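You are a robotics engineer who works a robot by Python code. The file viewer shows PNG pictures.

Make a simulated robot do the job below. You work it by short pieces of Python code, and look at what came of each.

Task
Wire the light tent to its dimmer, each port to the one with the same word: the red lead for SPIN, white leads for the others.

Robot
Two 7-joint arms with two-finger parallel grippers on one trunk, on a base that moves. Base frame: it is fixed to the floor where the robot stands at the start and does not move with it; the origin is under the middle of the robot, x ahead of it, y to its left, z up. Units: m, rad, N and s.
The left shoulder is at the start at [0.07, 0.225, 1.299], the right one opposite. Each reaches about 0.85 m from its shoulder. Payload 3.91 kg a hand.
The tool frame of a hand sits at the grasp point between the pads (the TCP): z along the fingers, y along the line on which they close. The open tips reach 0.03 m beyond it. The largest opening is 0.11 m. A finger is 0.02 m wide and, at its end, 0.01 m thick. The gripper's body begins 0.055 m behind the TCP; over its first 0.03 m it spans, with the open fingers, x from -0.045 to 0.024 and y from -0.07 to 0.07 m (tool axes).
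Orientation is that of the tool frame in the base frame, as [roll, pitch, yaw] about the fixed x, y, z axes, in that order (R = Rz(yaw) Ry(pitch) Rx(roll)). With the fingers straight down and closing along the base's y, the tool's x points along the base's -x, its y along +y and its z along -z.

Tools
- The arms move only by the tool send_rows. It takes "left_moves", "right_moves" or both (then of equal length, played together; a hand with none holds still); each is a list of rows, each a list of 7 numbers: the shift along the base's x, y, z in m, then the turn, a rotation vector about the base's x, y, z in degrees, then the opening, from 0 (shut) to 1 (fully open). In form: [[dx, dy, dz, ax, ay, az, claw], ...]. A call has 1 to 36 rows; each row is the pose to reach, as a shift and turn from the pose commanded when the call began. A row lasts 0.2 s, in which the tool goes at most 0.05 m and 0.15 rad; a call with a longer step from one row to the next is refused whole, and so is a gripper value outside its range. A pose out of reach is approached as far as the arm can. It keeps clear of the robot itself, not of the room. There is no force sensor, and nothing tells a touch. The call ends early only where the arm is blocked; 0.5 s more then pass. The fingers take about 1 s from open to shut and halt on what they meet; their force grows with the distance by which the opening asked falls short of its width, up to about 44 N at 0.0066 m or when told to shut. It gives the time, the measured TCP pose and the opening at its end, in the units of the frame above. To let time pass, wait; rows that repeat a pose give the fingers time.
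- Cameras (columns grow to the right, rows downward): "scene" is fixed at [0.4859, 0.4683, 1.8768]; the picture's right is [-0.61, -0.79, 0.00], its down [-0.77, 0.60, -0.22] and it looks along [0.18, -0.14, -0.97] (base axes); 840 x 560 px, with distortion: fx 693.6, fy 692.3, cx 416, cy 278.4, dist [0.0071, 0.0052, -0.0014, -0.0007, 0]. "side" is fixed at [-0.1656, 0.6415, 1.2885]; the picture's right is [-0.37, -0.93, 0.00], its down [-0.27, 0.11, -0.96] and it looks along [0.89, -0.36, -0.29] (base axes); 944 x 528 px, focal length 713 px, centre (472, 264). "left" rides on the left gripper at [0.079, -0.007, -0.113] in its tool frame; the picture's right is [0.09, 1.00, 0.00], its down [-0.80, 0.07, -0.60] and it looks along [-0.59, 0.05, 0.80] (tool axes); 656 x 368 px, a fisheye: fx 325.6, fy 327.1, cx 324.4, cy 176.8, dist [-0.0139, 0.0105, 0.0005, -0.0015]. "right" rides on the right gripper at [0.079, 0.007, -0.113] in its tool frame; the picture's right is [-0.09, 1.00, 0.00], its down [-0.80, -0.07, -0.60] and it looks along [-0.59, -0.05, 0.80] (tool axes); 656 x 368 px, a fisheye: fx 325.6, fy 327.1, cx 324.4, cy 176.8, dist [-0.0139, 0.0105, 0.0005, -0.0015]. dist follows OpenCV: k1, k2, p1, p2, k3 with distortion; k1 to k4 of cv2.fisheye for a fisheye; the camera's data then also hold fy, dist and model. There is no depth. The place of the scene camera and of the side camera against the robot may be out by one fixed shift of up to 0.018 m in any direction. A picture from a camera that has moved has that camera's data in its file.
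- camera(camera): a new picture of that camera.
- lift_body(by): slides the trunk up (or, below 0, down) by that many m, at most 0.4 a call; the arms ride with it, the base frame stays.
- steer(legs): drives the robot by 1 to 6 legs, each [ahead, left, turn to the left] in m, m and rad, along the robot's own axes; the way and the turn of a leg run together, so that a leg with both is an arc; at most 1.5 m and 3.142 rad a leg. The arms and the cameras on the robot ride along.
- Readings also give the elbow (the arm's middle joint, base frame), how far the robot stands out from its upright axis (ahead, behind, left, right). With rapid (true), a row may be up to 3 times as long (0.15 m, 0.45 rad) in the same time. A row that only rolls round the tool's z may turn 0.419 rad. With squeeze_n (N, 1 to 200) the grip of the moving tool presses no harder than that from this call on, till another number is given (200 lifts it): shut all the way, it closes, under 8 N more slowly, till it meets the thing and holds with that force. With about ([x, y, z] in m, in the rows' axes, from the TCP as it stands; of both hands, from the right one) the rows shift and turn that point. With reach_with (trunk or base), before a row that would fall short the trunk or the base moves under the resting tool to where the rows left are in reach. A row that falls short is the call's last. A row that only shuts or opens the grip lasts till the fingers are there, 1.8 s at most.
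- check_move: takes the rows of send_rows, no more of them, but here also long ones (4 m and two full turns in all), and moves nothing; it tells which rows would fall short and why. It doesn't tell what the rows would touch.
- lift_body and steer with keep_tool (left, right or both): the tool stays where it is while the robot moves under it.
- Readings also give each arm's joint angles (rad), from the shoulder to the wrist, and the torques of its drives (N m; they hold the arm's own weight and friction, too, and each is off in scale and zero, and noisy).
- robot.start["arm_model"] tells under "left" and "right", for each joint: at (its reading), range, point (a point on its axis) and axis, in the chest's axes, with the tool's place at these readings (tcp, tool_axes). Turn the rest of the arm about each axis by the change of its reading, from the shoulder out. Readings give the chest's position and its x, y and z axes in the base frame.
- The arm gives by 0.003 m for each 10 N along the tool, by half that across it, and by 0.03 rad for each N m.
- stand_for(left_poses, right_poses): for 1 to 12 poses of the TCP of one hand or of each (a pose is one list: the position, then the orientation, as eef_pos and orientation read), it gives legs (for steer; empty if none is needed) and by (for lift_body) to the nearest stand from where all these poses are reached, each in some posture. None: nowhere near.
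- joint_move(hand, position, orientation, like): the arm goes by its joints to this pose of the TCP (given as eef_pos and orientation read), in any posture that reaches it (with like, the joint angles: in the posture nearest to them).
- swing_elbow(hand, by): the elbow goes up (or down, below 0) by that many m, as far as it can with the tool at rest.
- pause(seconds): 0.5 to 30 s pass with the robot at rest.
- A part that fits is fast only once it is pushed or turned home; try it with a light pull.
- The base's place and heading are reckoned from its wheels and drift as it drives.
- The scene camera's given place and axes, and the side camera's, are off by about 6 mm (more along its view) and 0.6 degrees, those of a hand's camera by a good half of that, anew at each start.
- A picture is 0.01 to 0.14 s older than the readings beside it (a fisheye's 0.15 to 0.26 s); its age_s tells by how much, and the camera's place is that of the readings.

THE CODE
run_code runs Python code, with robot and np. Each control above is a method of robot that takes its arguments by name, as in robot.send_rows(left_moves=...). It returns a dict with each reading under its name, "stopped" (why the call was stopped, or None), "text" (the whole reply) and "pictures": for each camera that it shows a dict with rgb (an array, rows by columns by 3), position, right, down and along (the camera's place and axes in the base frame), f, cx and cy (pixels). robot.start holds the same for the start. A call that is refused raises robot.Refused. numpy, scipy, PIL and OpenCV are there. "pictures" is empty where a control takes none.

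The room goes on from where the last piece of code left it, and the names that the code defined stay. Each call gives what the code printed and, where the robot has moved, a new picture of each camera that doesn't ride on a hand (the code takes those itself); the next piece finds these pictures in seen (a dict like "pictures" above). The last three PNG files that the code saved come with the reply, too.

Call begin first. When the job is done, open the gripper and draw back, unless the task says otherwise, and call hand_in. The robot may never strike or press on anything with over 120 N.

Request:
begin()

```text
The code runs in /workdir/runs/start0.
time: 0.0
left_eef_pos: [0.2808, 0.4286, 1.2931]
left_orientation: [-3.14, -0.001, -3.14]
left_gripper_width: 0.1098
left_joint angles: [0.457, 2.548, -0.18, 2.079, -1.463, 0.956, 1.803]
left_joint torques: [2.83, 6.5, 7.04, -5.88, -0.04, 0.04, -0.09]
left_elbow: [-0.0191, 0.3932, 1.5264]
right_eef_pos: [0.4401, 0.0605, 1.2198]
right_orientation: [-3.14, -0.002, -3.141]
right_gripper_width: 0.1098
right_joint angles: [2.555, -0.059, -2.154, 1.593, -0.873, 0.967, -3.004]
right_joint torques: [15.82, 5.07, 4.68, -5.03, 0.21, 0.13, -0.29]
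right_elbow: [0.2452, -0.1917, 1.5413]
trunk travel left (down, up): [-0.794, 0.146]
robot x, y, heading: [-0.002, -0.0016, 0.0]
stands out: [0.485, 0.265, 0.499, 0.285]
chest position: [0.0037, 0.0026, 1.2984]
chest axes: [[1.0, 0.0, -0.0026], [0.0, 1.0, -0.0019], [0.0026, 0.0019, 1.0]]
at 0 s; pictures: scene, side
```

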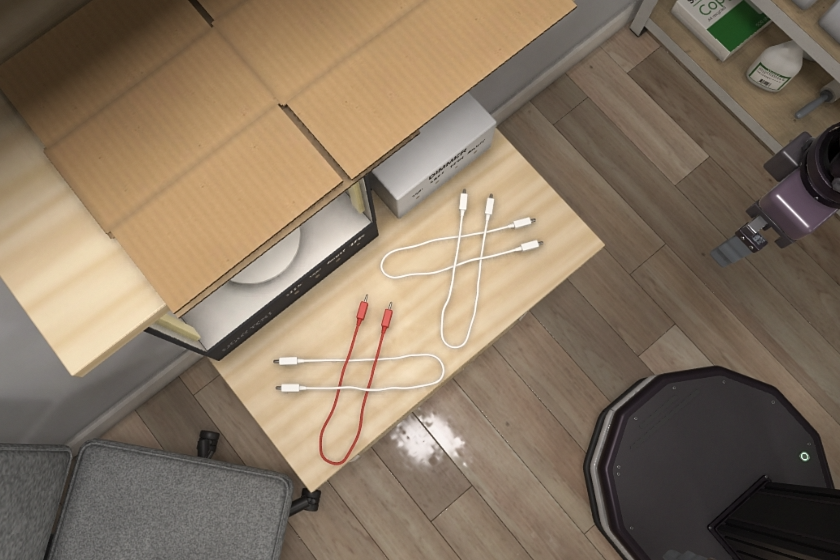

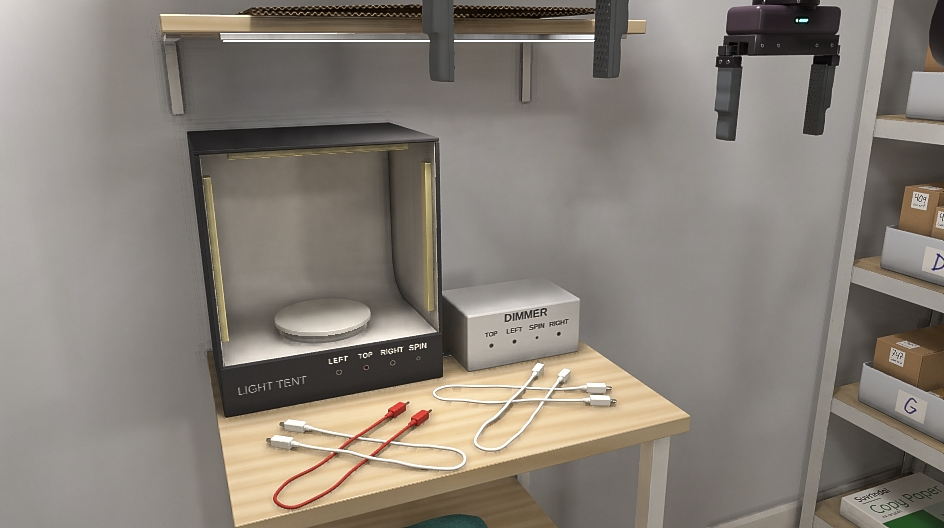

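```python
import cv2, json
from PIL import Image
print(robot.start.keys())
for k,v in robot.start.items():
    if k not in('pictures','text'): print(k,v)
for k,p in robot.start['pictures'].items():
    print(k,{a:b for a,b in p.items() if a!='rgb'})
def save(img,name,box=None,s=1):
    if box is not None: img=img[box[1]:box[3],box[0]:box[2]]
    if s!=1: img=cv2.resize(img,None,fx=s,fy=s,interpolation=cv2.INTER_CUBIC)
    Image.fromarray(img).save(name)
P0=robot.start['pictures']
save(P0['side']['rgb'],'a.png',(200,260,700,528),3)
save(P0['scene']['rgb'],'b.png',(190,80,620,500),3)
l=robot.camera(camera='left');r=robot.camera(camera='right')
print(l.keys()); print({a:b for a,b in l['pictures']['left'].items() if a!='rgb'})
save(np.vstack([l['pictures']['left']['rgb'],r['pictures']['right']['rgb']]),'c.png',s=1.5)
```

```text
dict_keys(['stopped', 'text', 'time', 'left_eef_pos', 'left_orientation', 'left_gripper_width', 'left_joint angles', 'left_joint torques', 'left_elbow', 'right_eef_pos', 'right_orientation', 'right_gripper_width', 'right_joint angles', 'right_joint torques', 'right_elbow', 'trunk travel left (down, up)', 'robot x, y, heading', 'stands out', 'chest position', 'chest axes', 'pictures', 'arm_model'])
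stopped None
time 0.0
left_eef_pos [0.2808, 0.4286, 1.2931]
left_orientation [-3.14, -0.001, -3.14]
left_gripper_width 0.1098
left_joint angles [0.457, 2.548, -0.18, 2.079, -1.463, 0.956, 1.803]
left_joint torques [2.83, 6.5, 7.04, -5.88, -0.04, 0.04, -0.09]
left_elbow [-0.0191, 0.3932, 1.5264]
right_eef_pos [0.4401, 0.0605, 1.2198]
right_orientation [-3.14, -0.002, -3.141]
right_gripper_width 0.1098
right_joint angles [2.555, -0.059, -2.154, 1.593, -0.873, 0.967, -3.004]
right_joint torques [15.82, 5.07, 4.68, -5.03, 0.21, 0.13, -0.29]
right_elbow [0.2452, -0.1917, 1.5413]
trunk travel left (down, up) [-0.794, 0.146]
robot x, y, heading [-0.002, -0.0016, 0.0]
stands out [0.485, 0.265, 0.499, 0.285]
chest position [0.0037, 0.0026, 1.2984]
chest axes [[1.0, 0.0, -0.0026], [0.0, 1.0, -0.0019], [0.0026, 0.0019, 1.0]]
arm_model {'left': {'at': [0.45658, 2.54783, -0.17925, 2.07834, -1.46311, 0.95592, 1.8024], 'range': [[-1.15192, 2.96706], [-0.40143, 2.56563], [-2.56563, 2.56563], [0.03491, 2.51327], [-1.46608, 1.46608], [-2.00713, 2.00713], [-3.00197, 3.00197]], 'point': [[0.0666, 0.1525, 0.0007], [0.0666, 0.2225, 0.0008], [0.0335, 0.2727, 0.0678], [-0.0251, 0.3928, 0.231], [0.259, 0.3633, 0.2307], [0.2733, 0.4231, 0.1877], [0.2735, 0.4232, 0.1327]], 'axis': [[0.0, -1.0, -0.0019], [0.8964, -0.0009, 0.4433], [0.3674, -0.558, -0.744], [0.0843, 0.8167, -0.5709], [-0.1291, -0.5592, -0.8189], [-0.9733, 0.2297, -0.0034], [-0.0041, -0.0028, 1.0]], 'slides': [False, False, False, False, False, False, False], 'tcp': [0.2741, 0.4236, -0.0023], 'tool_axes': [[-1.0, 0.0001, -0.0041], [0.0001, 1.0, 0.0028], [0.0041, 0.0028, -1.0]]}, 'right': {'at': [2.55569, -0.05899, -2.15426, 1.59331, -0.87232, 0.96621, -3.00354], 'range': [[-1.15192, 2.96706], [-0.40143, 2.56563], [-2.56563, 2.56563],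 [0.03491, 2.51327], [-1.46608, 1.46608], [-2.00713, 2.00713], [-3.00197, 3.00197]], 'point': [[0.0666, -0.1575, 0.0001], [0.0666, -0.2275, -0.0001], [0.1161, -0.2223, 0.0749], [0.2402, -0.1936, 0.2431], [0.3711, 0.0451, 0.1565], [0.4324, 0.0537, 0.1142], [0.4326, 0.0539, 0.0592]], 'axis': [[0.0, -1.0, -0.0019], [0.8347, 0.0011, -0.5508], [0.5498, 0.0574, 0.8333], [-0.7145, 0.5491, 0.4336], [0.5594, 0.0762, 0.8254], [-0.1377, 0.9905, 0.0019], [0.0044, 0.0026, -1.0]], 'slides': [False, False, False, False, False, False, False], 'tcp': [0.4332, 0.0542, -0.0758], 'tool_axes': [[-1.0, -0.0001, -0.0044], [-0.0002, 1.0, 0.0026], [0.0044, 0.0026, -1.0]]}}
scene {'position': array([0.4859, 0.4683, 1.8768]), 'right': array([-0.6144, -0.789 ,  0.    ]), 'down': array([-0.769 ,  0.5989, -0.2235]), 'along': array([ 0.1763, -0.1373, -0.9747]), 'f': 693.6, 'cx': 416.0, 'cy': 278.4, 'fy': 692.3, 'dist': array([ 0.0071,  0.0052, -0.0014, -0.0007,  0.    ]), 'model': 'radial', 'age_s': 0.035}
right {'position': array([0.3618, 0.0656, 1.3341]), 'right': array([ 8.830e-02,  9.961e-01, -9.000e-04]), 'down': array([ 0.8015, -0.0706,  0.5939]), 'along': array([ 0.5915, -0.0532, -0.8046]), 'f': 325.6, 'cx': 324.4, 'cy': 176.8, 'fy': 327.1, 'dist': array([-0.0139,  0.0105,  0.0005, -0.0015]), 'model': 'fisheye', 'age_s': 0.186}
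left {'position': array([0.2023, 0.4215, 1.4053]), 'right': array([-8.700e-02,  9.962e-01, -8.000e-04]), 'down': array([0.8017, 0.0705, 0.5935]), 'along': array([ 0.5914,  0.0509, -0.8048]), 'f': 325.6, 'cx': 324.4, 'cy': 176.8, 'fy': 327.1, 'dist': array([-0.0139,  0.0105,  0.0005, -0.0015]), 'model': 'fisheye', 'age_s': 0.181}
side {'position': array([-0.1656,  0.6415,  1.2885]), 'right': array([-0.3736, -0.9276,  0.    ]), 'down': array([-0.2674,  0.1077, -0.9576]), 'along': array([ 0.8882, -0.3577, -0.2882]), 'f': 712.7, 'cx': 472.0, 'cy': 264.0, 'age_s': 0.032}
dict_keys(['stopped', 'text', 'taken', 'pictures'])
{'position': array([0.2023, 0.4215, 1.4053]), 'right': array([-8.700e-02,  9.962e-01, -8.000e-04]), 'down': array([0.8017, 0.0705, 0.5935]), 'along': array([ 0.5914,  0.0509, -0.8048]), 'f': 325.6, 'cx': 324.4, 'cy': 176.8, 'fy': 327.1, 'dist': array([-0.0139,  0.0105,  0.0005, -0.0015]), 'model': 'fisheye', 'age_s': 0.181}
at 0 s; pictures: a.png, b.png, c.png
```

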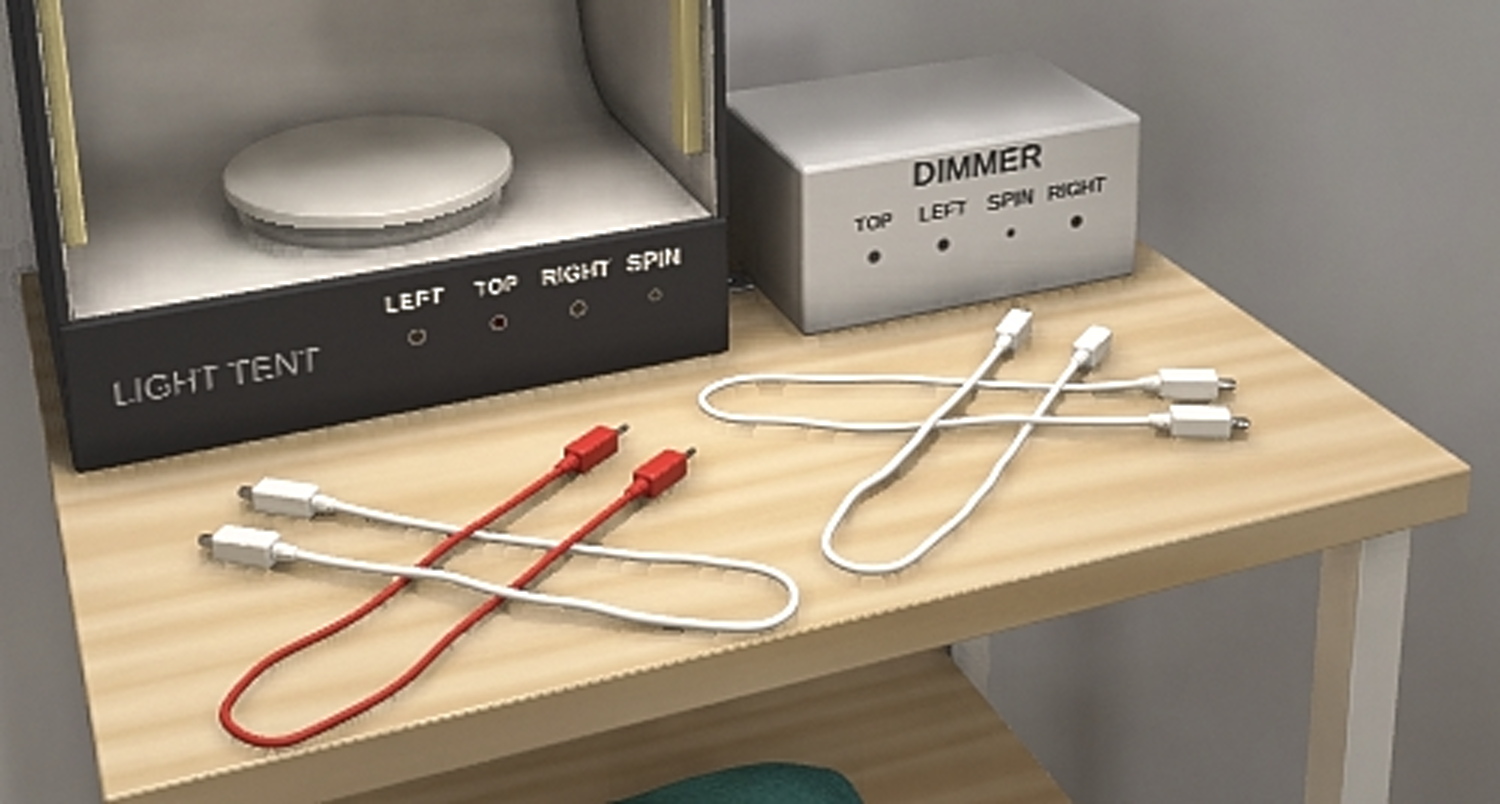

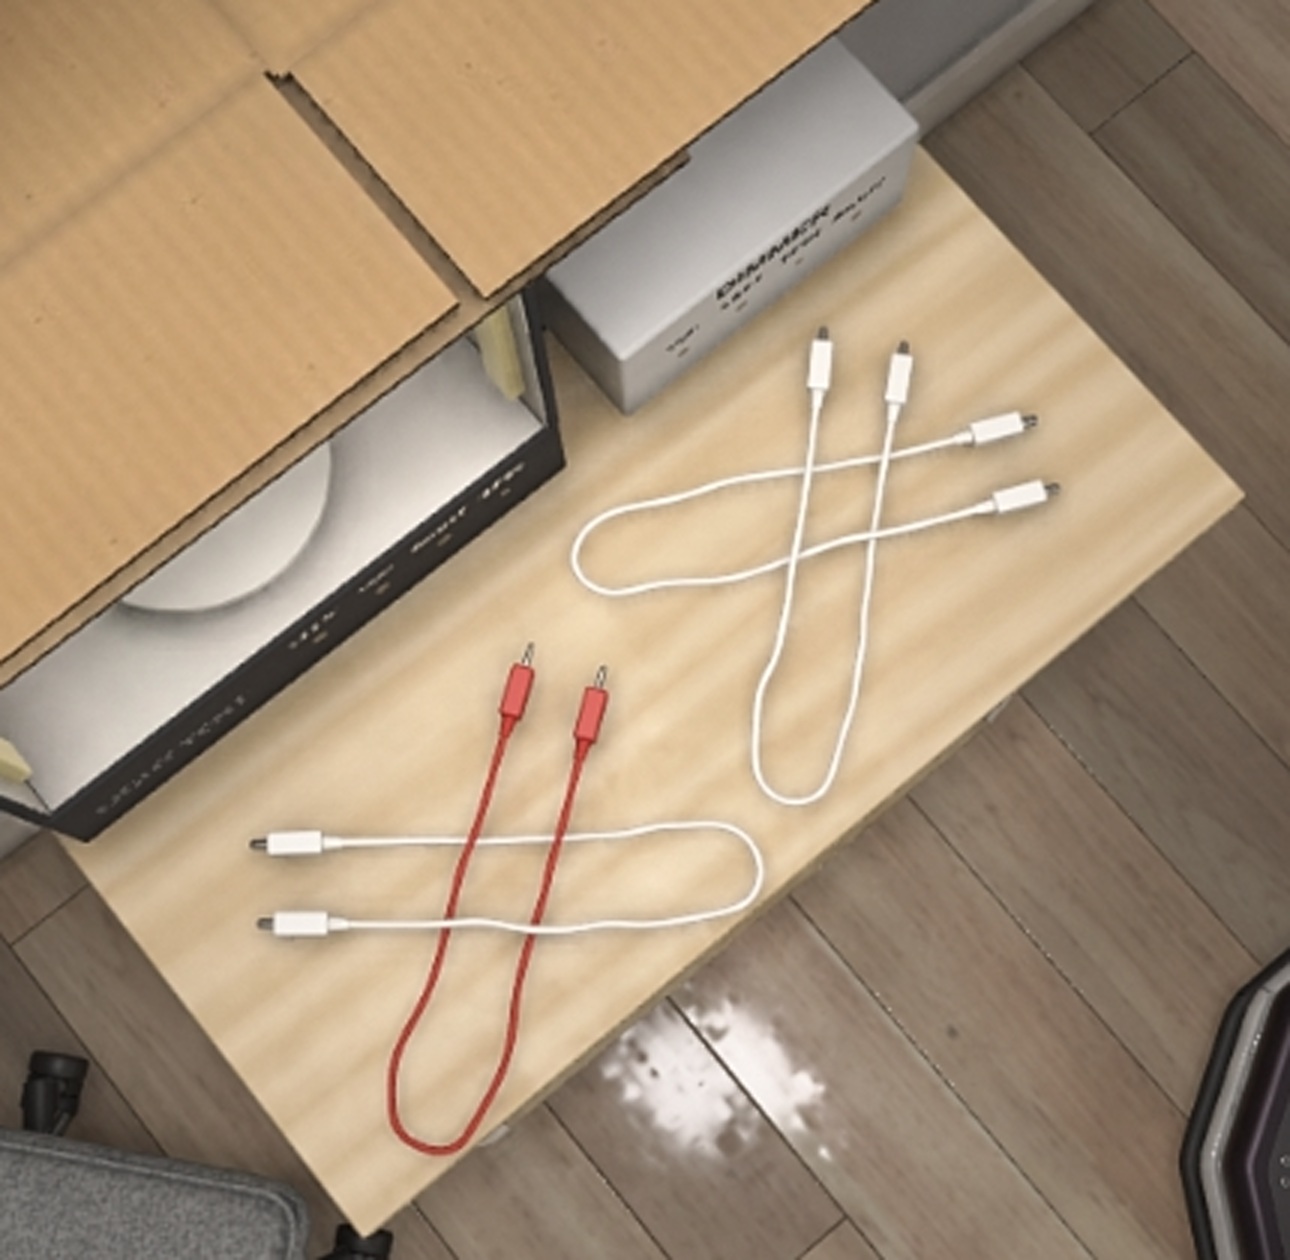

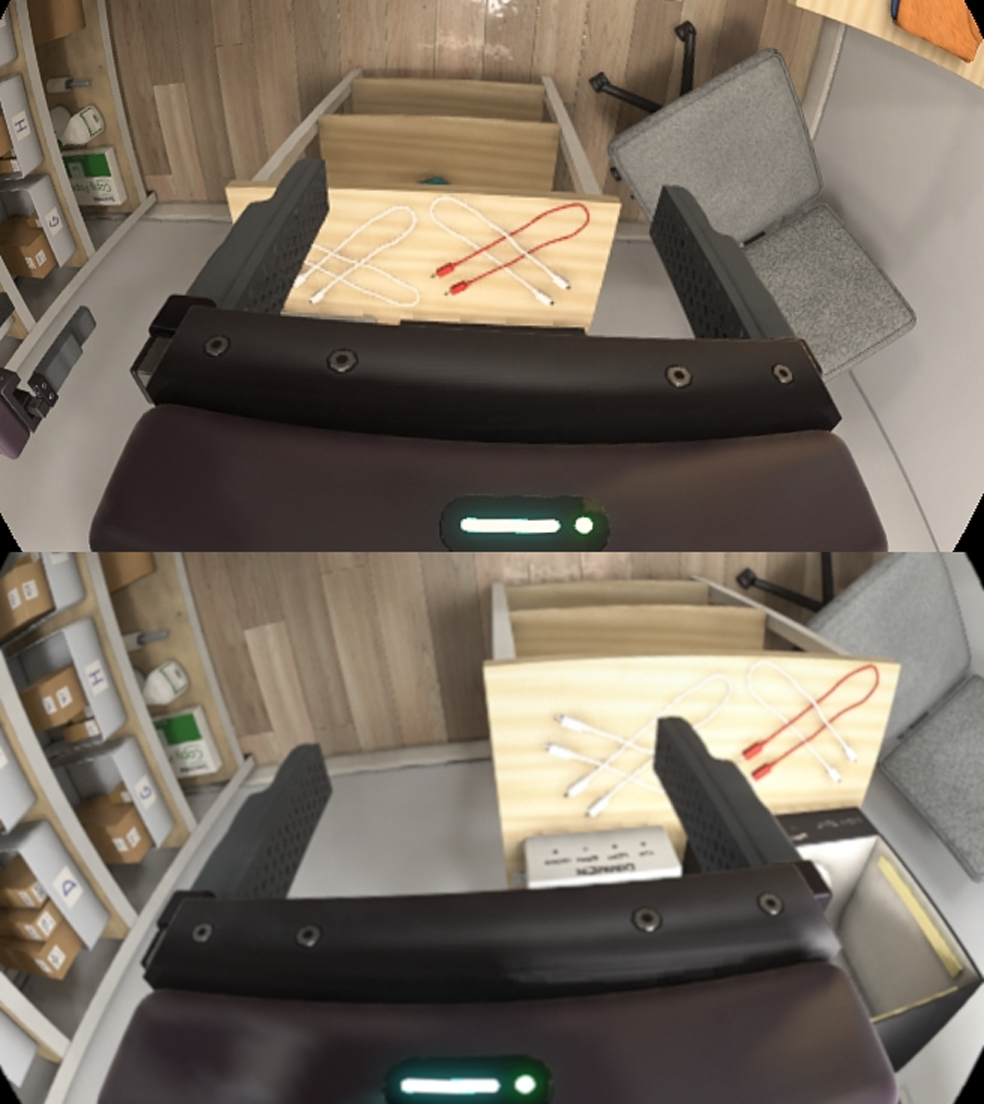

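```python
from scipy.spatial.transform import Rotation as Rot
from scipy.optimize import least_squares
def camR(p): return np.stack([p['right'],p['down'],p['along']],1)
def Kof(p): return np.array([[p['f'],0,p['cx']],[0,p.get('fy',p['f']),p['cy']],[0,0,1.]])
def rayc(p,uv):
    uv=np.array(uv,float).reshape(-1,1,2)
    if p.get('model')=='fisheye': n=cv2.fisheye.undistortPoints(uv,Kof(p),np.array(p['dist'],float))
    elif 'dist' in p: n=cv2.undistortPoints(uv,Kof(p),np.array(p['dist'],float))
    else: n=cv2.undistortPoints(uv,Kof(p),np.zeros(5))
    n=n.reshape(-1,2); d=np.c_[n,np.ones(len(n))]
    return d/np.linalg.norm(d,axis=1,keepdims=True)
def ray(p,uv):
    d=rayc(p,uv)@camR(p).T
    return d[0] if len(d)==1 else d
def projc(p,c):
    c=np.atleast_2d(c)
    if p.get('model')=='fisheye':
        r=np.hypot(c[:,0],c[:,1]); th=np.arctan2(r,c[:,2]); k=p['dist']
        td=th*(1+k[0]*th**2+k[1]*th**4+k[2]*th**6+k[3]*th**8); s=td/np.maximum(r,1e-12)
        return np.c_[p['f']*c[:,0]*s+p['cx'],p['fy']*c[:,1]*s+p['cy']]
    o,_=cv2.projectPoints(c.reshape(-1,1,3),np.zeros(3),np.zeros(3),Kof(p),np.array(p.get('dist',np.zeros(5)),float))
    return o.reshape(-1,2)
def proj(p,X):
    X=np.array(X,float); o=projc(p,(np.atleast_2d(X)-p['position'])@camR(p))
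    return o[0] if X.ndim==1 else o
def tri(obs):
    A=np.zeros((3,3));b=np.zeros(3)
    for p,uv in obs:
        d=ray(p,uv);M=np.eye(3)-np.outer(d,d);A+=M;b+=M@p['position']
    X=np.linalg.solve(A,b)
    return X,[float(np.round(np.linalg.norm(proj(p,X)-uv),1)) for p,uv in obs]
def onz(p,uv,z):
    d=ray(p,uv);return p['position']+d*(z-p['position'][2])/d[2]
def onx(p,uv,x):
    d=ray(p,uv);return p['position']+d*(x-p['position'][0])/d[0]
np.set_printoptions(precision=4,suppress=True,linewidth=160)
S=lambda u,v:((u+.5)/3-.5+200,(v+.5)/3-.5+260)
C=lambda u,v:((u+.5)/3-.5+190,(v+.5)/3-.5+80)
pts={'tabFR':(S(1468,467),C(1243,494)),'tabFL':(S(106,799),C(358,1234)),
'tentBL':(S(76,471),C(86,841)),'tentBR':(S(728,350),C(565,465)),
'dimBL':(S(806,334),C(628,415)),'dimTL':(S(805,171),C(622,360)),'dimTR':(S(1140,118),C(919,128)),
'tLEFT':(S(417,336),C(320,637)),'tTOP':(S(498,322),C(383,588)),'tRIGHT':(S(578,308),C(445,540)),'tSPIN':(S(655,295),C(506,491)),
'dTOP':(S(874,257),C(683,352)),'dLEFT':(S(943,244),C(741,306)),'dSPIN':(S(1010,233),C(798,261)),'dRIGHT':(S(1076,221),C(856,215)),
'r1':(S(592,447),C(518,690)),'r2':(S(660,471),C(592,714)),'a1':(S(285,495),C(295,843)),'a2':(S(245,544),C(301,923)),
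'b1':(S(1014,327),C(820,364)),'b2':(S(1092,343),C(899,379)),'c1':(S(1188,382),C(998,428)),'c2':(S(1200,420),C(1020,496))}
for k,(a,b) in pts.items():
    print(k,*tri([(P0['side'],a),(P0['scene'],b)]))
for uv in [(162,15),(645,20),(188,132),(440,137)]: print(uv,[onx(P0['side'],uv,x) for x in (0.7,0.75,0.8,0.85)])
```

```text
tabFR [0.5365 0.0426 0.8079] [3.0, 2.6]
tabFL [0.521  0.6374 0.8085] [3.3, 2.2]
tentBL [0.7621 0.6324 0.813 ] [2.9, 2.5]
tentBR [0.771  0.3178 0.8118] [3.0, 2.8]
dimBL [0.7723 0.2746 0.8124] [2.8, 2.7]
dimTL [0.7723 0.2753 0.9022] [3.1, 3.1]
dimTR [0.7773 0.0804 0.9024] [3.4, 3.7]
tLEFT [0.7648 0.4754 0.8504] [3.0, 2.7]
tTOP [0.7659 0.4357 0.8502] [2.7, 2.5]
tRIGHT [0.7667 0.3959 0.8503] [2.7, 2.6]
tSPIN [0.7686 0.3559 0.8497] [2.6, 2.5]
dTOP [0.7718 0.2373 0.8495] [3.0, 3.0]
dLEFT [0.7729 0.1977 0.8499] [3.1, 3.1]
dSPIN [0.7742 0.1582 0.8494] [3.2, 3.3]
dRIGHT [0.7755 0.1178 0.8494] [3.2, 3.2]
r1 [0.6883 0.4121 0.8172] [2.5, 2.2]
r2 [0.6548 0.39   0.8175] [2.3, 2.0]
a1 [0.6947 0.549  0.8184] [2.7, 2.2]
a2 [0.6601 0.5704 0.818 ] [2.6, 2.1]
b1 [0.7302 0.1766 0.8173] [3.0, 2.9]
b2 [0.6975 0.149  0.8178] [2.9, 2.7]
c1 [0.6442 0.1248 0.8163] [2.6, 2.4]
c2 [0.6083 0.14   0.8162] [2.5, 2.3]
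(162, 15) [array([0.7   , 0.6477, 1.3236]), array([0.75  , 0.648 , 1.3256]), array([0.8   , 0.6484, 1.3276]), array([0.85  , 0.6487, 1.3297])]
(645, 20) [array([0.7   , 0.0381, 1.3271]), array([0.75  , 0.0033, 1.3293]), array([ 0.8   , -0.0316,  1.3316]), array([ 0.85  , -0.0664,  1.3338])]
(188, 132) [array([0.7   , 0.6351, 1.2002]), array([0.75  , 0.6347, 1.1951]), array([0.8   , 0.6344, 1.19  ]), array([0.85  , 0.634 , 1.1849])]
(440, 137) [array([0.7   , 0.3369, 1.1817]), array([0.75  , 0.3193, 1.1755]), array([0.8   , 0.3017, 1.1693]), array([0.85  , 0.2841, 1.1632])]
at 0 s; pictures: none, as the robot has not moved
```

```python
AM=robot.start['arm_model']
def fk(h,q,full=False):
    m=AM[h];R=np.eye(3);t=np.zeros(3);P=[];A=[]
    for i in range(7):
        a=np.array(m['axis'][i]);a=a/np.linalg.norm(a);p=np.array(m['point'][i])
        P.append(R@p+t);A.append(R@a)
        Ri=Rot.from_rotvec(a*(q[i]-m['at'][i])).as_matrix()
        t=R@(p-Ri@p)+t;R=R@Ri
    X=R@np.array(m['tcp'])+t;T=R@np.array(m['tool_axes']).T
    return (X,T,np.array(P),np.array(A)) if full else (X,T)
def Rt(yaw,tilt,flip=False):
    # fingers lean by tilt (deg) from straight down toward heading yaw (deg); camera behind
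    th=np.radians(tilt);z=np.array([np.sin(th),0,-np.cos(th)]);x=np.array([-np.cos(th),0,-np.sin(th)])
    if flip:x=-x
    return Rot.from_euler('z',yaw,degrees=True).as_matrix()@np.stack([x,np.cross(z,x),z],1)
def ik(h,X,T,chest,q0=None,n=12,seed=0):
    rg=np.array(AM[h]['range']);mid=rg.mean(1);hw=(rg[:,1]-rg[:,0])/2;rs=np.random.RandomState(seed);out=[]
    def f(q,w):
        x,t=fk(h,q);return np.r_[(x+chest-X)*10,Rot.from_matrix(t@T.T).as_rotvec()*3,w*((q-mid)/hw)**3]
    for k in range(n if q0 is None else 1):
        q=mid+hw*rs.uniform(-.7,.7,7) if q0 is None else np.clip(q0,rg[:,0]+1e-3,rg[:,1]-1e-3)
        r=least_squares(f,q,bounds=(rg[:,0],rg[:,1]),args=(0.05,),max_nfev=60)
        e=np.linalg.norm(f(r.x,0))
        if e<0.03 and not any(np.abs(r.x-o[1]).max()<0.2 for o in out): out.append((np.abs((r.x-mid)/hw).max(),r.x))
    return sorted(out,key=lambda o:o[0])
ch=np.array([0.17,0.17,1.2])
for nm,X,T in [('tLEFT',[.74,.475,.876],Rt(0,28)),('dRIGHT',[.74,.118,.876],Rt(0,28)),('a',[.65,.56,.84],Rt(52,28)),('r',[.65,.4,.84],Rt(-53,28)),('c',[.62,.14,.84],Rt(-114,28))]:
    for o in ik('left',np.array(X),T,ch,n=6): print(nm,round(o[0],2),o[1].round(2),'elbow',(fk('left',o[1],1)[2][3]+ch).round(2))
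for uv in [(305,503),(208,443),(640,30),(790,180)]: print(uv,onz(P0['scene'],uv,0.03))
print(onz(P0['scene'],(290,485),0.48))
```

```text
tLEFT 0.69 [ 1.19  1.08 -1.36  1.69 -1.01 -0.43  2.01] elbow [0.39 0.65 1.15]
tLEFT 0.77 [ 0.27 -0.07  0.17  1.75  0.49 -1.52 -0.68] elbow [0.34 0.38 0.92]
dRIGHT 0.76 [ 0.57 -0.05 -0.69  1.43 -0.41 -1.52  1.1 ] elbow [0.41 0.37 0.96]
dRIGHT 1.0 [ 1.96 -0.25 -2.46  1.39 -0.7   0.04 -3.  ] elbow [0.51 0.31 1.3 ]
a 0.78 [-0.03  0.41 -0.04  1.89  0.39 -1.57  0.63] elbow [0.25 0.51 0.93]
a 0.95 [-1.06  2.41  0.37  1.85 -0.82 -0.31 -2.84] elbow [0.44 0.59 1.3 ]
a 1.0 [ 0.9   1.12 -1.13  1.76 -1.38 -0.78  3.  ] elbow [0.36 0.65 1.12]
r 0.6 [ 1.02  1.19 -1.35  1.86 -0.88 -0.09  1.18] elbow [0.35 0.66 1.14]
r 1.0 [ 1.97 -0.22  2.57  1.84  0.99 -0.15  2.29] elbow [0.51 0.34 1.3 ]
c 0.7 [ 1.45  0.38 -1.81  1.49 -0.96  0.28  0.73] elbow [0.52 0.49 1.16]
(305, 503) [0.53   0.7914 0.03  ]
(208, 443) [0.8048 0.902  0.03  ]
(640, 30) [ 1.0086 -0.782   0.03  ]
(790, 180) [ 0.3965 -0.7979  0.03  ]
[0.5641 0.716  0.48  ]
at 0 s; pictures: none, as the robot has not moved
```

```python
def brief(r):
    print({k:r[k] for k in ('stopped','left_eef_pos','left_orientation','left_gripper_width','right_eef_pos','right_orientation','right_gripper_width') if k in r})
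r=robot.steer(legs=[[0.16,0.17,0]])
print(r['text'])
ST=r
```

```text
time: 2.2
left_eef_pos: [0.4463, 0.6012, 1.2923]
left_orientation: [-3.136, -0.005, -3.14]
left_gripper_width: 0.1098
left_joint angles: [0.452, 2.546, -0.18, 2.075, -1.463, 0.956, 1.801]
left_joint torques: [3.55, 7.18, 7.58, -5.67, -0.07, 0.14, -0.03]
left_elbow: [0.1419, 0.5649, 1.528]
right_eef_pos: [0.6062, 0.2299, 1.2193]
right_orientation: [-3.136, -0.004, -3.141]
right_gripper_width: 0.1098
right_joint angles: [2.555, -0.063, -2.157, 1.59, -0.873, 0.97, -3.005]
right_joint torques: [17.23, 5.81, 5.07, -5.05, 0.05, 0.07, -0.25]
right_elbow: [0.409, -0.0189, 1.5394]
trunk travel left (down, up): [-0.794, 0.146]
robot x, y, heading: [0.1617, 0.1687, -0.001]
stands out: [0.488, 0.265, 0.501, 0.283]
chest position: [0.1693, 0.1735, 1.2991]
chest axes: [[1.0, 0.0, -0.0042], [0.0, 1.0, -0.0034], [0.0042, 0.0034, 1.0]]
at 2 s; pictures: scene, side
```

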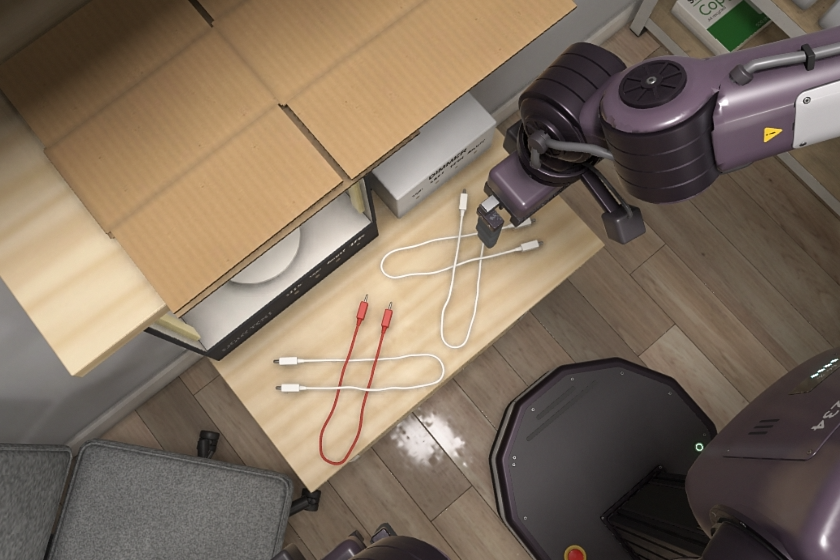

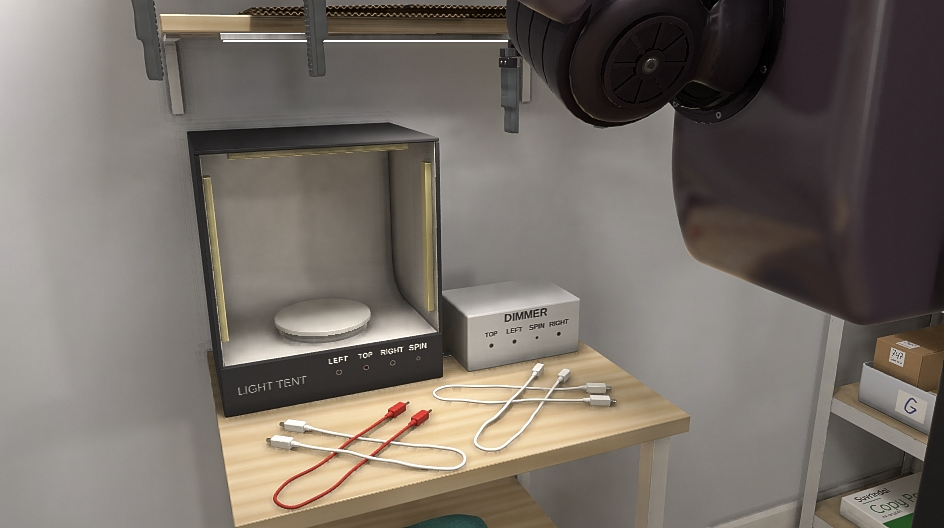

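```python
CAM={'left':np.array([.079,-.007,-.113]),'right':np.array([.079,.007,-.113])}
for cz in (1.3,1.2):
  ch=np.array([0.169,0.173,cz]);print('chest',cz)
  for yp in (0.475,0.118):
    T=Rt(68,55);c=np.array([0.66,yp-0.25,0.93]);X=c-T@CAM['right']
    print('X',X)
    for o in ik('right',X,T,ch,n=6): print(yp,round(o[0],2),o[1].round(2),'elbow',(fk('right',o[1],1)[2][3]+ch).round(2))
  for nm,X,T in [('home',[.55,.42,1.05],Rt(0,28)),('dRIGHT',[.74,.118,.876],Rt(0,28)),('a',[.65,.56,.84],Rt(52,28)),('c',[.62,.14,.84],Rt(-114,28))]:
    for o in ik('left',np.array(X),T,ch,n=6): print(nm,round(o[0],2),o[1].round(2),'elbow',(fk('left',o[1],1)[2][3]+ch).round(2))
```

```text
chest 1.3
X [0.7181 0.3502 0.9299]
0.475 0.62 [ 0.89  0.16 -1.28  1.19 -0.52 -0.17  0.86] elbow [ 0.47 -0.08  1.12]
X [ 0.7181 -0.0068  0.9299]
0.118 0.45 [ 0.8   0.97 -1.15  1.47 -0.65  0.36  0.73] elbow [ 0.37 -0.29  1.18]
home 0.98 [ 1.64  1.37 -1.7   2.49 -1.29 -0.47  2.64] elbow [0.32 0.69 1.3 ]
home 1.0 [-0.2   0.48 -0.24  2.51  0.94 -1.82 -0.42] elbow [0.2  0.53 1.03]
dRIGHT 0.7 [ 0.69  0.05 -0.97  1.18 -0.59 -1.21  1.52] elbow [0.44 0.39 1.08]
a 0.64 [-0.02  0.58 -0.12  1.65 -0.51 -1.29  1.64] elbow [0.25 0.56 1.05]
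a 0.65 [-0.06  0.49 -0.08  1.67 -0.23 -1.31  1.32] elbow [0.24 0.54 1.04]
c 0.68 [ 1.18  0.28 -1.73  1.22 -0.95  0.18  0.49] elbow [0.51 0.46 1.19]
chest 1.2
X [0.7181 0.3502 0.9299]
0.475 0.58 [ 1.08  0.22 -1.29  1.39 -0.65 -0.23  1.12] elbow [ 0.5  -0.1   1.07]
X [ 0.7181 -0.0068  0.9299]
0.118 0.49 [ 1.02  1.11 -1.2   1.67 -0.71  0.37  0.94] elbow [ 0.37 -0.31  1.13]
dRIGHT 0.76 [ 0.58 -0.05 -0.7   1.42 -0.43 -1.52  1.13] elbow [0.41 0.37 0.96]
dRIGHT 1.0 [ 1.96 -0.26 -2.46  1.38 -0.71  0.05 -3.  ] elbow [0.51 0.31 1.3 ]
a 0.79 [-0.03  0.42 -0.05  1.89  0.38 -1.58  0.64] elbow [0.25 0.52 0.93]
a 0.96 [-1.06  2.41  0.38  1.85 -0.83 -0.31 -2.83] elbow [0.44 0.59 1.3 ]
a 1.0 [ 0.87  1.1  -1.08  1.76 -1.4  -0.8   3.  ] elbow [0.36 0.66 1.11]
c 0.7 [ 1.45  0.37 -1.81  1.48 -0.96  0.29  0.73] elbow [0.52 0.49 1.16]
at 2 s; pictures: none, as the robot has not moved
```

```python
CLAW={'left':1.0,'right':1.0}
def pose(h,s=None):
    s=s or ST
    return np.array(s[h+'_eef_pos']),Rot.from_euler('xyz',s[h+'_orientation']).as_matrix()
def rpy(T): return Rot.from_matrix(T).as_euler('xyz').tolist()
def mkrows(h,wps,claw,v=0.03,w=0.11,ease=True):
    X0,T0=pose(h);rows=[];Xa,Ta=X0,T0
    for X,T in wps:
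        X=np.array(X,float);T=Ta if T is None else T
        rv=Rot.from_matrix(T@Ta.T).as_rotvec()
        n=max(1,int(np.ceil(max(np.linalg.norm(X-Xa)/v,np.linalg.norm(rv)/w))))
        for i in range(1,n+1):
            s=i/n;Ti=Rot.from_rotvec(rv*s).as_matrix()@Ta
            rows.append([*(Xa+(X-Xa)*s-X0),*np.degrees(Rot.from_matrix(Ti@T0.T).as_rotvec()),claw])
        Xa,Ta=X,T
    return [[float(a) for a in r] for r in rows]
def send(h,rows,**kw):
    global ST
    r=robot.send_rows(**{h+'_moves':rows},**kw);ST=r;CLAW[h]=rows[-1][6]
    if r['stopped']: print('STOPPED',r['stopped'])
    return r
def go(h,X,T=None,claw=None,v=0.03,w=0.11,via=(),hold=0,**kw):
    claw=CLAW[h] if claw is None else claw
    wps=list(via)+[(X,T)]
    rows=mkrows(h,wps,claw,v,w)
    if len(rows)+hold>36:
        assert not via
        X0,T0=pose(h);T1=T0 if T is None else T
        Tm=Rot.from_rotvec(Rot.from_matrix(T1@T0.T).as_rotvec()/2).as_matrix()@T0
        r=go(h,(X0+np.array(X))/2,Tm,claw,v,w,**kw)
        if r['stopped']: return r
        return go(h,X,T1,claw,v,w,hold=hold,**kw)
    return send(h,rows+[rows[-1]]*hold,**kw)
def grip(h,c,**kw): return send(h,[[0,0,0,0,0,0,float(c)]]*2,**kw)
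def jm(h,X,T,like):
    global ST
    r=robot.joint_move(hand=h,position=[float(a) for a in X],orientation=rpy(T),like=[float(a) for a in like]);ST=r
    if r['stopped']: print('STOPPED',r['stopped'])
    return r
def show(h): 
    X,T=pose(h);print(h,X,np.degrees(rpy(T)).round(2),'w',ST[h+'_gripper_width'],'q',np.round(ST[h+'_joint angles'],2),'elbow',ST[h+'_elbow'])
go('right',[0.5,-0.1,1.22]);show('right')
T=Rt(68,55);X=np.array([0.55,-0.05,1.1])
o=ik('right',X,T,np.array(ST['chest position']),q0=np.array([0.8,0.97,-1.15,1.47,-0.65,0.36,0.73]));print(o)
r=jm('right',X,T,o[0][1]);print(r['text'])
```

```text
right [0.5455 0.0619 1.2191] [-179.85   -0.11  179.97] w 0.1098 q [ 2.96  0.28 -2.51  2.15 -0.58  0.93 -3.01] elbow [0.3043, -0.1249, 1.5831]
[(np.float64(0.830020910954979), array([ 0.8667,  1.7891, -1.1178,  2.3026, -0.4729,  0.4809,  1.1175]))]
time: 10.5
left_eef_pos: [0.4447, 0.5962, 1.2937]
left_orientation: [-3.139, -0.002, -3.141]
left_gripper_width: 0.1098
left_joint angles: [0.447, 2.55, -0.178, 2.066, -1.464, 0.96, 1.796]
left_joint torques: [2.68, 6.61, 7.07, -6.0, 0.01, -0.01, -0.06]
left_elbow: [0.1462, 0.5643, 1.5251]
right_eef_pos: [0.5483, -0.0498, 1.1006]
right_orientation: [-3.136, 0.959, -1.954]
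right_gripper_width: 0.1098
right_joint angles: [0.855, 1.813, -1.107, 2.321, -0.454, 0.483, 1.127]
right_joint torques: [7.07, 5.25, 8.09, -0.03, 1.21, 0.47, -0.23]
right_elbow: [0.1999, -0.3497, 1.3414]
trunk travel left (down, up): [-0.794, 0.146]
robot x, y, heading: [0.1617, 0.1687, -0.001]
stands out: [0.458, 0.265, 0.497, 0.591]
chest position: [0.1666, 0.1693, 1.2965]
chest axes: [[1.0, -0.0001, -0.0018], [0.0001, 1.0, 0.0002], [0.0018, -0.0002, 1.0]]
at 10 s; pictures: scene, side
```

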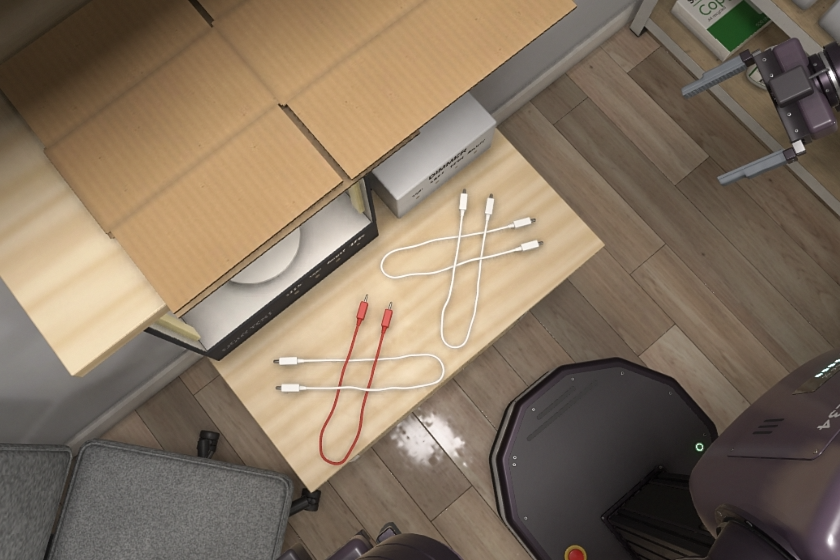

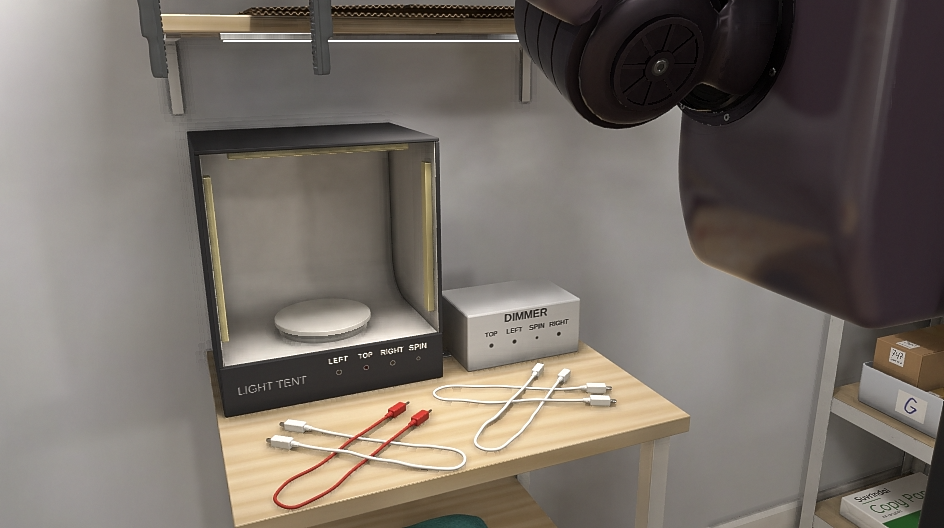

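```python
_go=go
def go(h,X,T=None,*a,**kw):
    T0=pose(h)[1] if T is None else T
    r=_go(h,X,T,*a,**kw);x,t=pose(h)
    e=np.linalg.norm(x-X);ea=Rot.from_matrix(t@T0.T).magnitude()
    if e>0.003 or ea>0.025: print('SHORT',h,x-np.array(X),round(ea,3),r['text'].split('time:')[0][:400])
    return r
X=np.array([0.58,0.5,1.05]);T=Rt(0,20)
rows=mkrows('left',[(X,T)],1.0)
print(robot.check_move(left_moves=rows)['text'])
for o in ik('left',X,T,np.array(ST['chest position']),n=8): print(round(o[0],2),o[1].round(2))
```

```text
every row is in reach
0.8 [-0.29  1.94  0.12  2.27 -0.97 -0.1   2.38]
0.9 [ 1.5   1.5  -1.48  2.23 -1.32 -0.22  2.28]
1.0 [ 2.52 -0.19  2.57  2.29  0.57  0.    2.93]
1.0 [ 0.01  0.06  0.27  2.3   0.35 -2.01 -0.55]
at 10 s; pictures: scene, side
```

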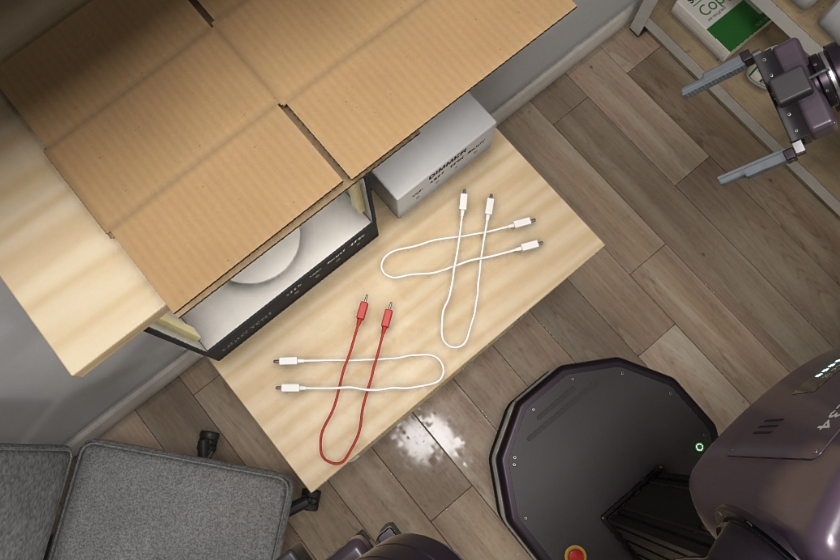

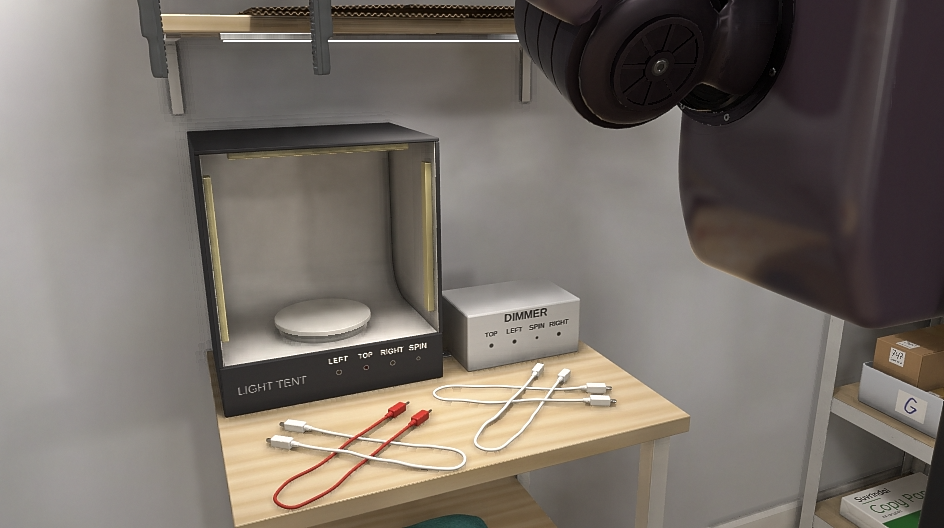

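```python
go('left',[0.58,0.5,1.05],Rt(0,20));show('left')
go('left',[0.66,0.42,0.94],Rt(0,28));show('left')
def snap(h,wait=0.5):
    global ST
    if wait: ST=robot.pause(seconds=wait)
    p=dict(robot.camera(camera=h)['pictures'][h])
    if h in('left','right'): p['X'],p['T']=pose(h);p['hand']=h
    return p
def view(p,name,box=None,s=2,rot=True):
    img=p['rgb']
    if box is not None: img=img[box[1]:box[3],box[0]:box[2]]
    img=cv2.resize(img,None,fx=s,fy=s,interpolation=cv2.INTER_CUBIC)
    Image.fromarray(img).save(name)
V=[snap('left')];view(V[-1],'a.png')
p=V[-1];print(p['T'].T@(p['position']-p['X']),p['T'].T@camR(p))
```

```text
SHORT left [0.0002 0.0031 0.0015] 0.005 
left [0.5802 0.5031 1.0515] [-179.97   19.94 -179.74] w 0.1098 q [-0.24  2.01  0.05  2.28 -0.89 -0.08  2.4 ] elbow [0.286, 0.6676, 1.423]
left [0.6602 0.4197 0.9402] [179.97  27.85 179.68] w 0.1098 q [-1.08  2.38  0.47  2.02 -0.51 -0.39  2.59] elbow [0.4398, 0.5954, 1.3862]
[ 0.0785 -0.0078 -0.1119] [[ 0.0881 -0.8015 -0.5914]
 [ 0.9961  0.0706  0.0525]
 [-0.0002 -0.5937  0.8046]]
at 16 s; pictures: scene, side, a.png
```

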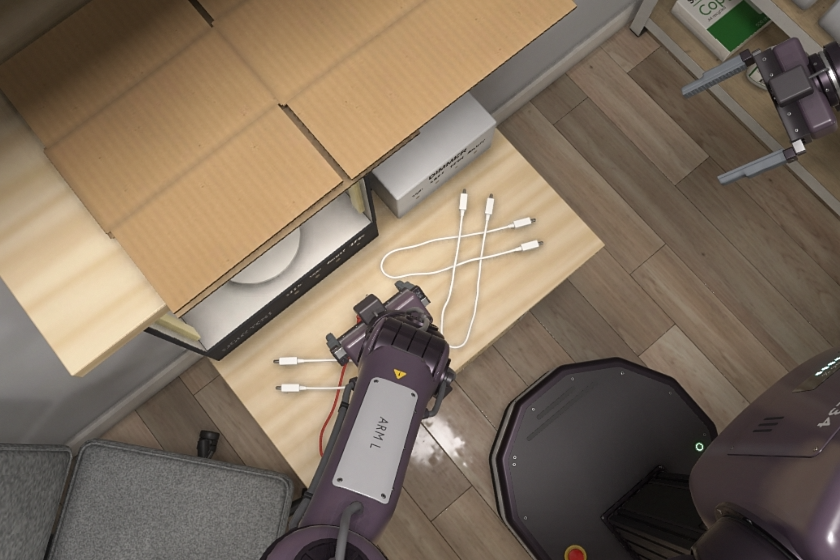

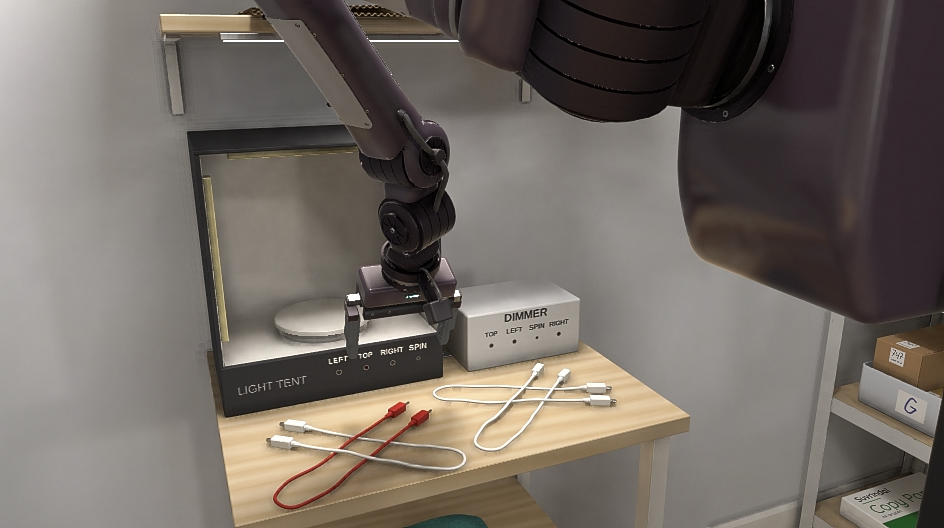

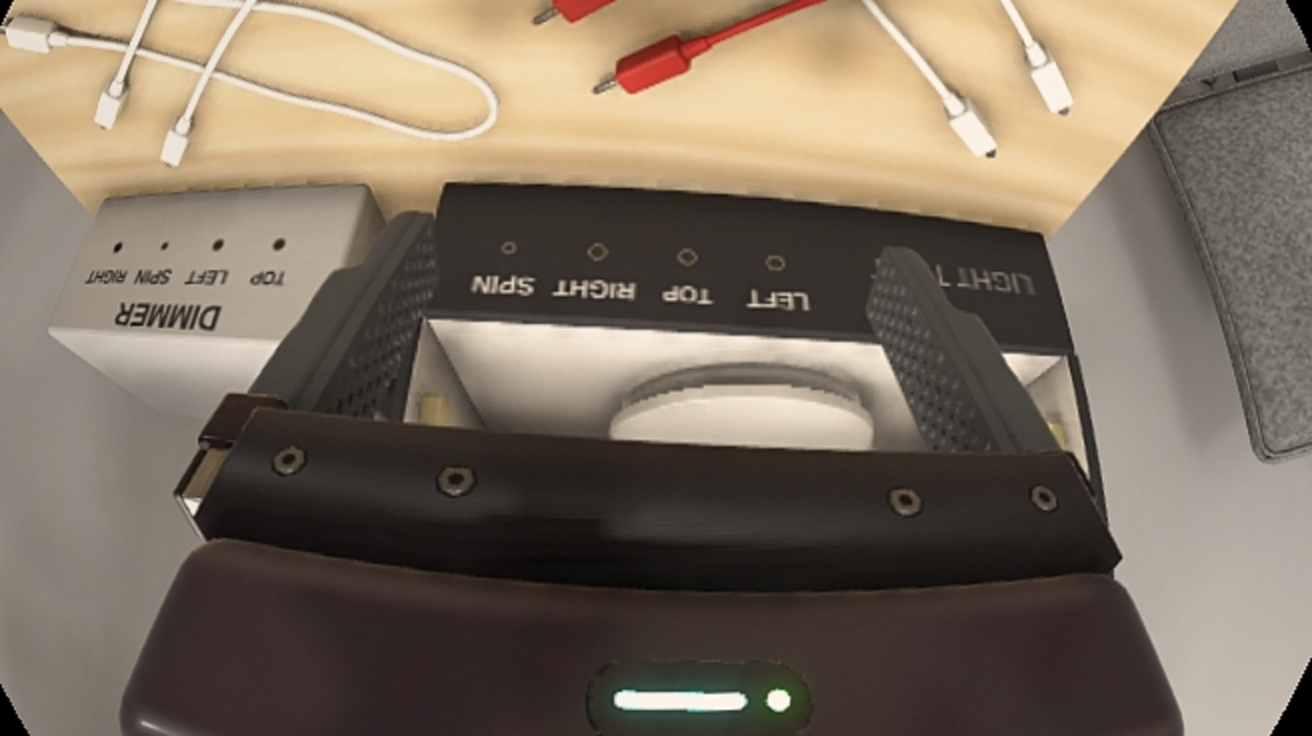

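```python
go('left',[0.57,0.47,1.03],Rt(0,15));show('left')
ch=np.array(ST['chest position']);q0=np.array(ST['left_joint angles'])
X=np.array([0.58,0.42,1.0]);T=Rt(0,15)
for o in ik('left',X,T,ch,n=10)+ik('left',X,T,ch,q0=np.array([0.7,0.8,-1.0,1.8,-0.7,-0.7,1.7])):
    path=np.array([fk('left',q0+(o[1]-q0)*s)[0]+ch for s in np.linspace(0,1,21)])
    print(round(o[0],2),o[1].round(2),'elbow',(fk('left',o[1],1)[2][3]+ch).round(2),path.min(0),path.max(0))
```

```text
left [0.5694 0.4695 1.0273] [179.79  15.24 179.68] w 0.1098 q [-0.51  2.12  0.25  2.29 -0.87 -0.07  2.54] elbow [0.3292, 0.6473, 1.428]
0.85 [ 1.68  1.17 -1.86  2.2  -1.25 -0.3   2.56] elbow [0.37 0.66 1.31] [0.546  0.4167 0.9888] [0.5801 0.5421 1.0381]
0.96 [-0.09  0.2  -0.09  2.25  0.49 -1.92 -0.31] elbow [0.23 0.45 1.01] [0.5668 0.42   0.9999] [0.6871 0.5476 1.1087]
0.85 [ 1.68  1.17 -1.86  2.2  -1.25 -0.3   2.56] elbow [0.37 0.66 1.31] [0.546  0.4167 0.9888] [0.5801 0.5421 1.0381]
at 17 s; pictures: scene, side
```

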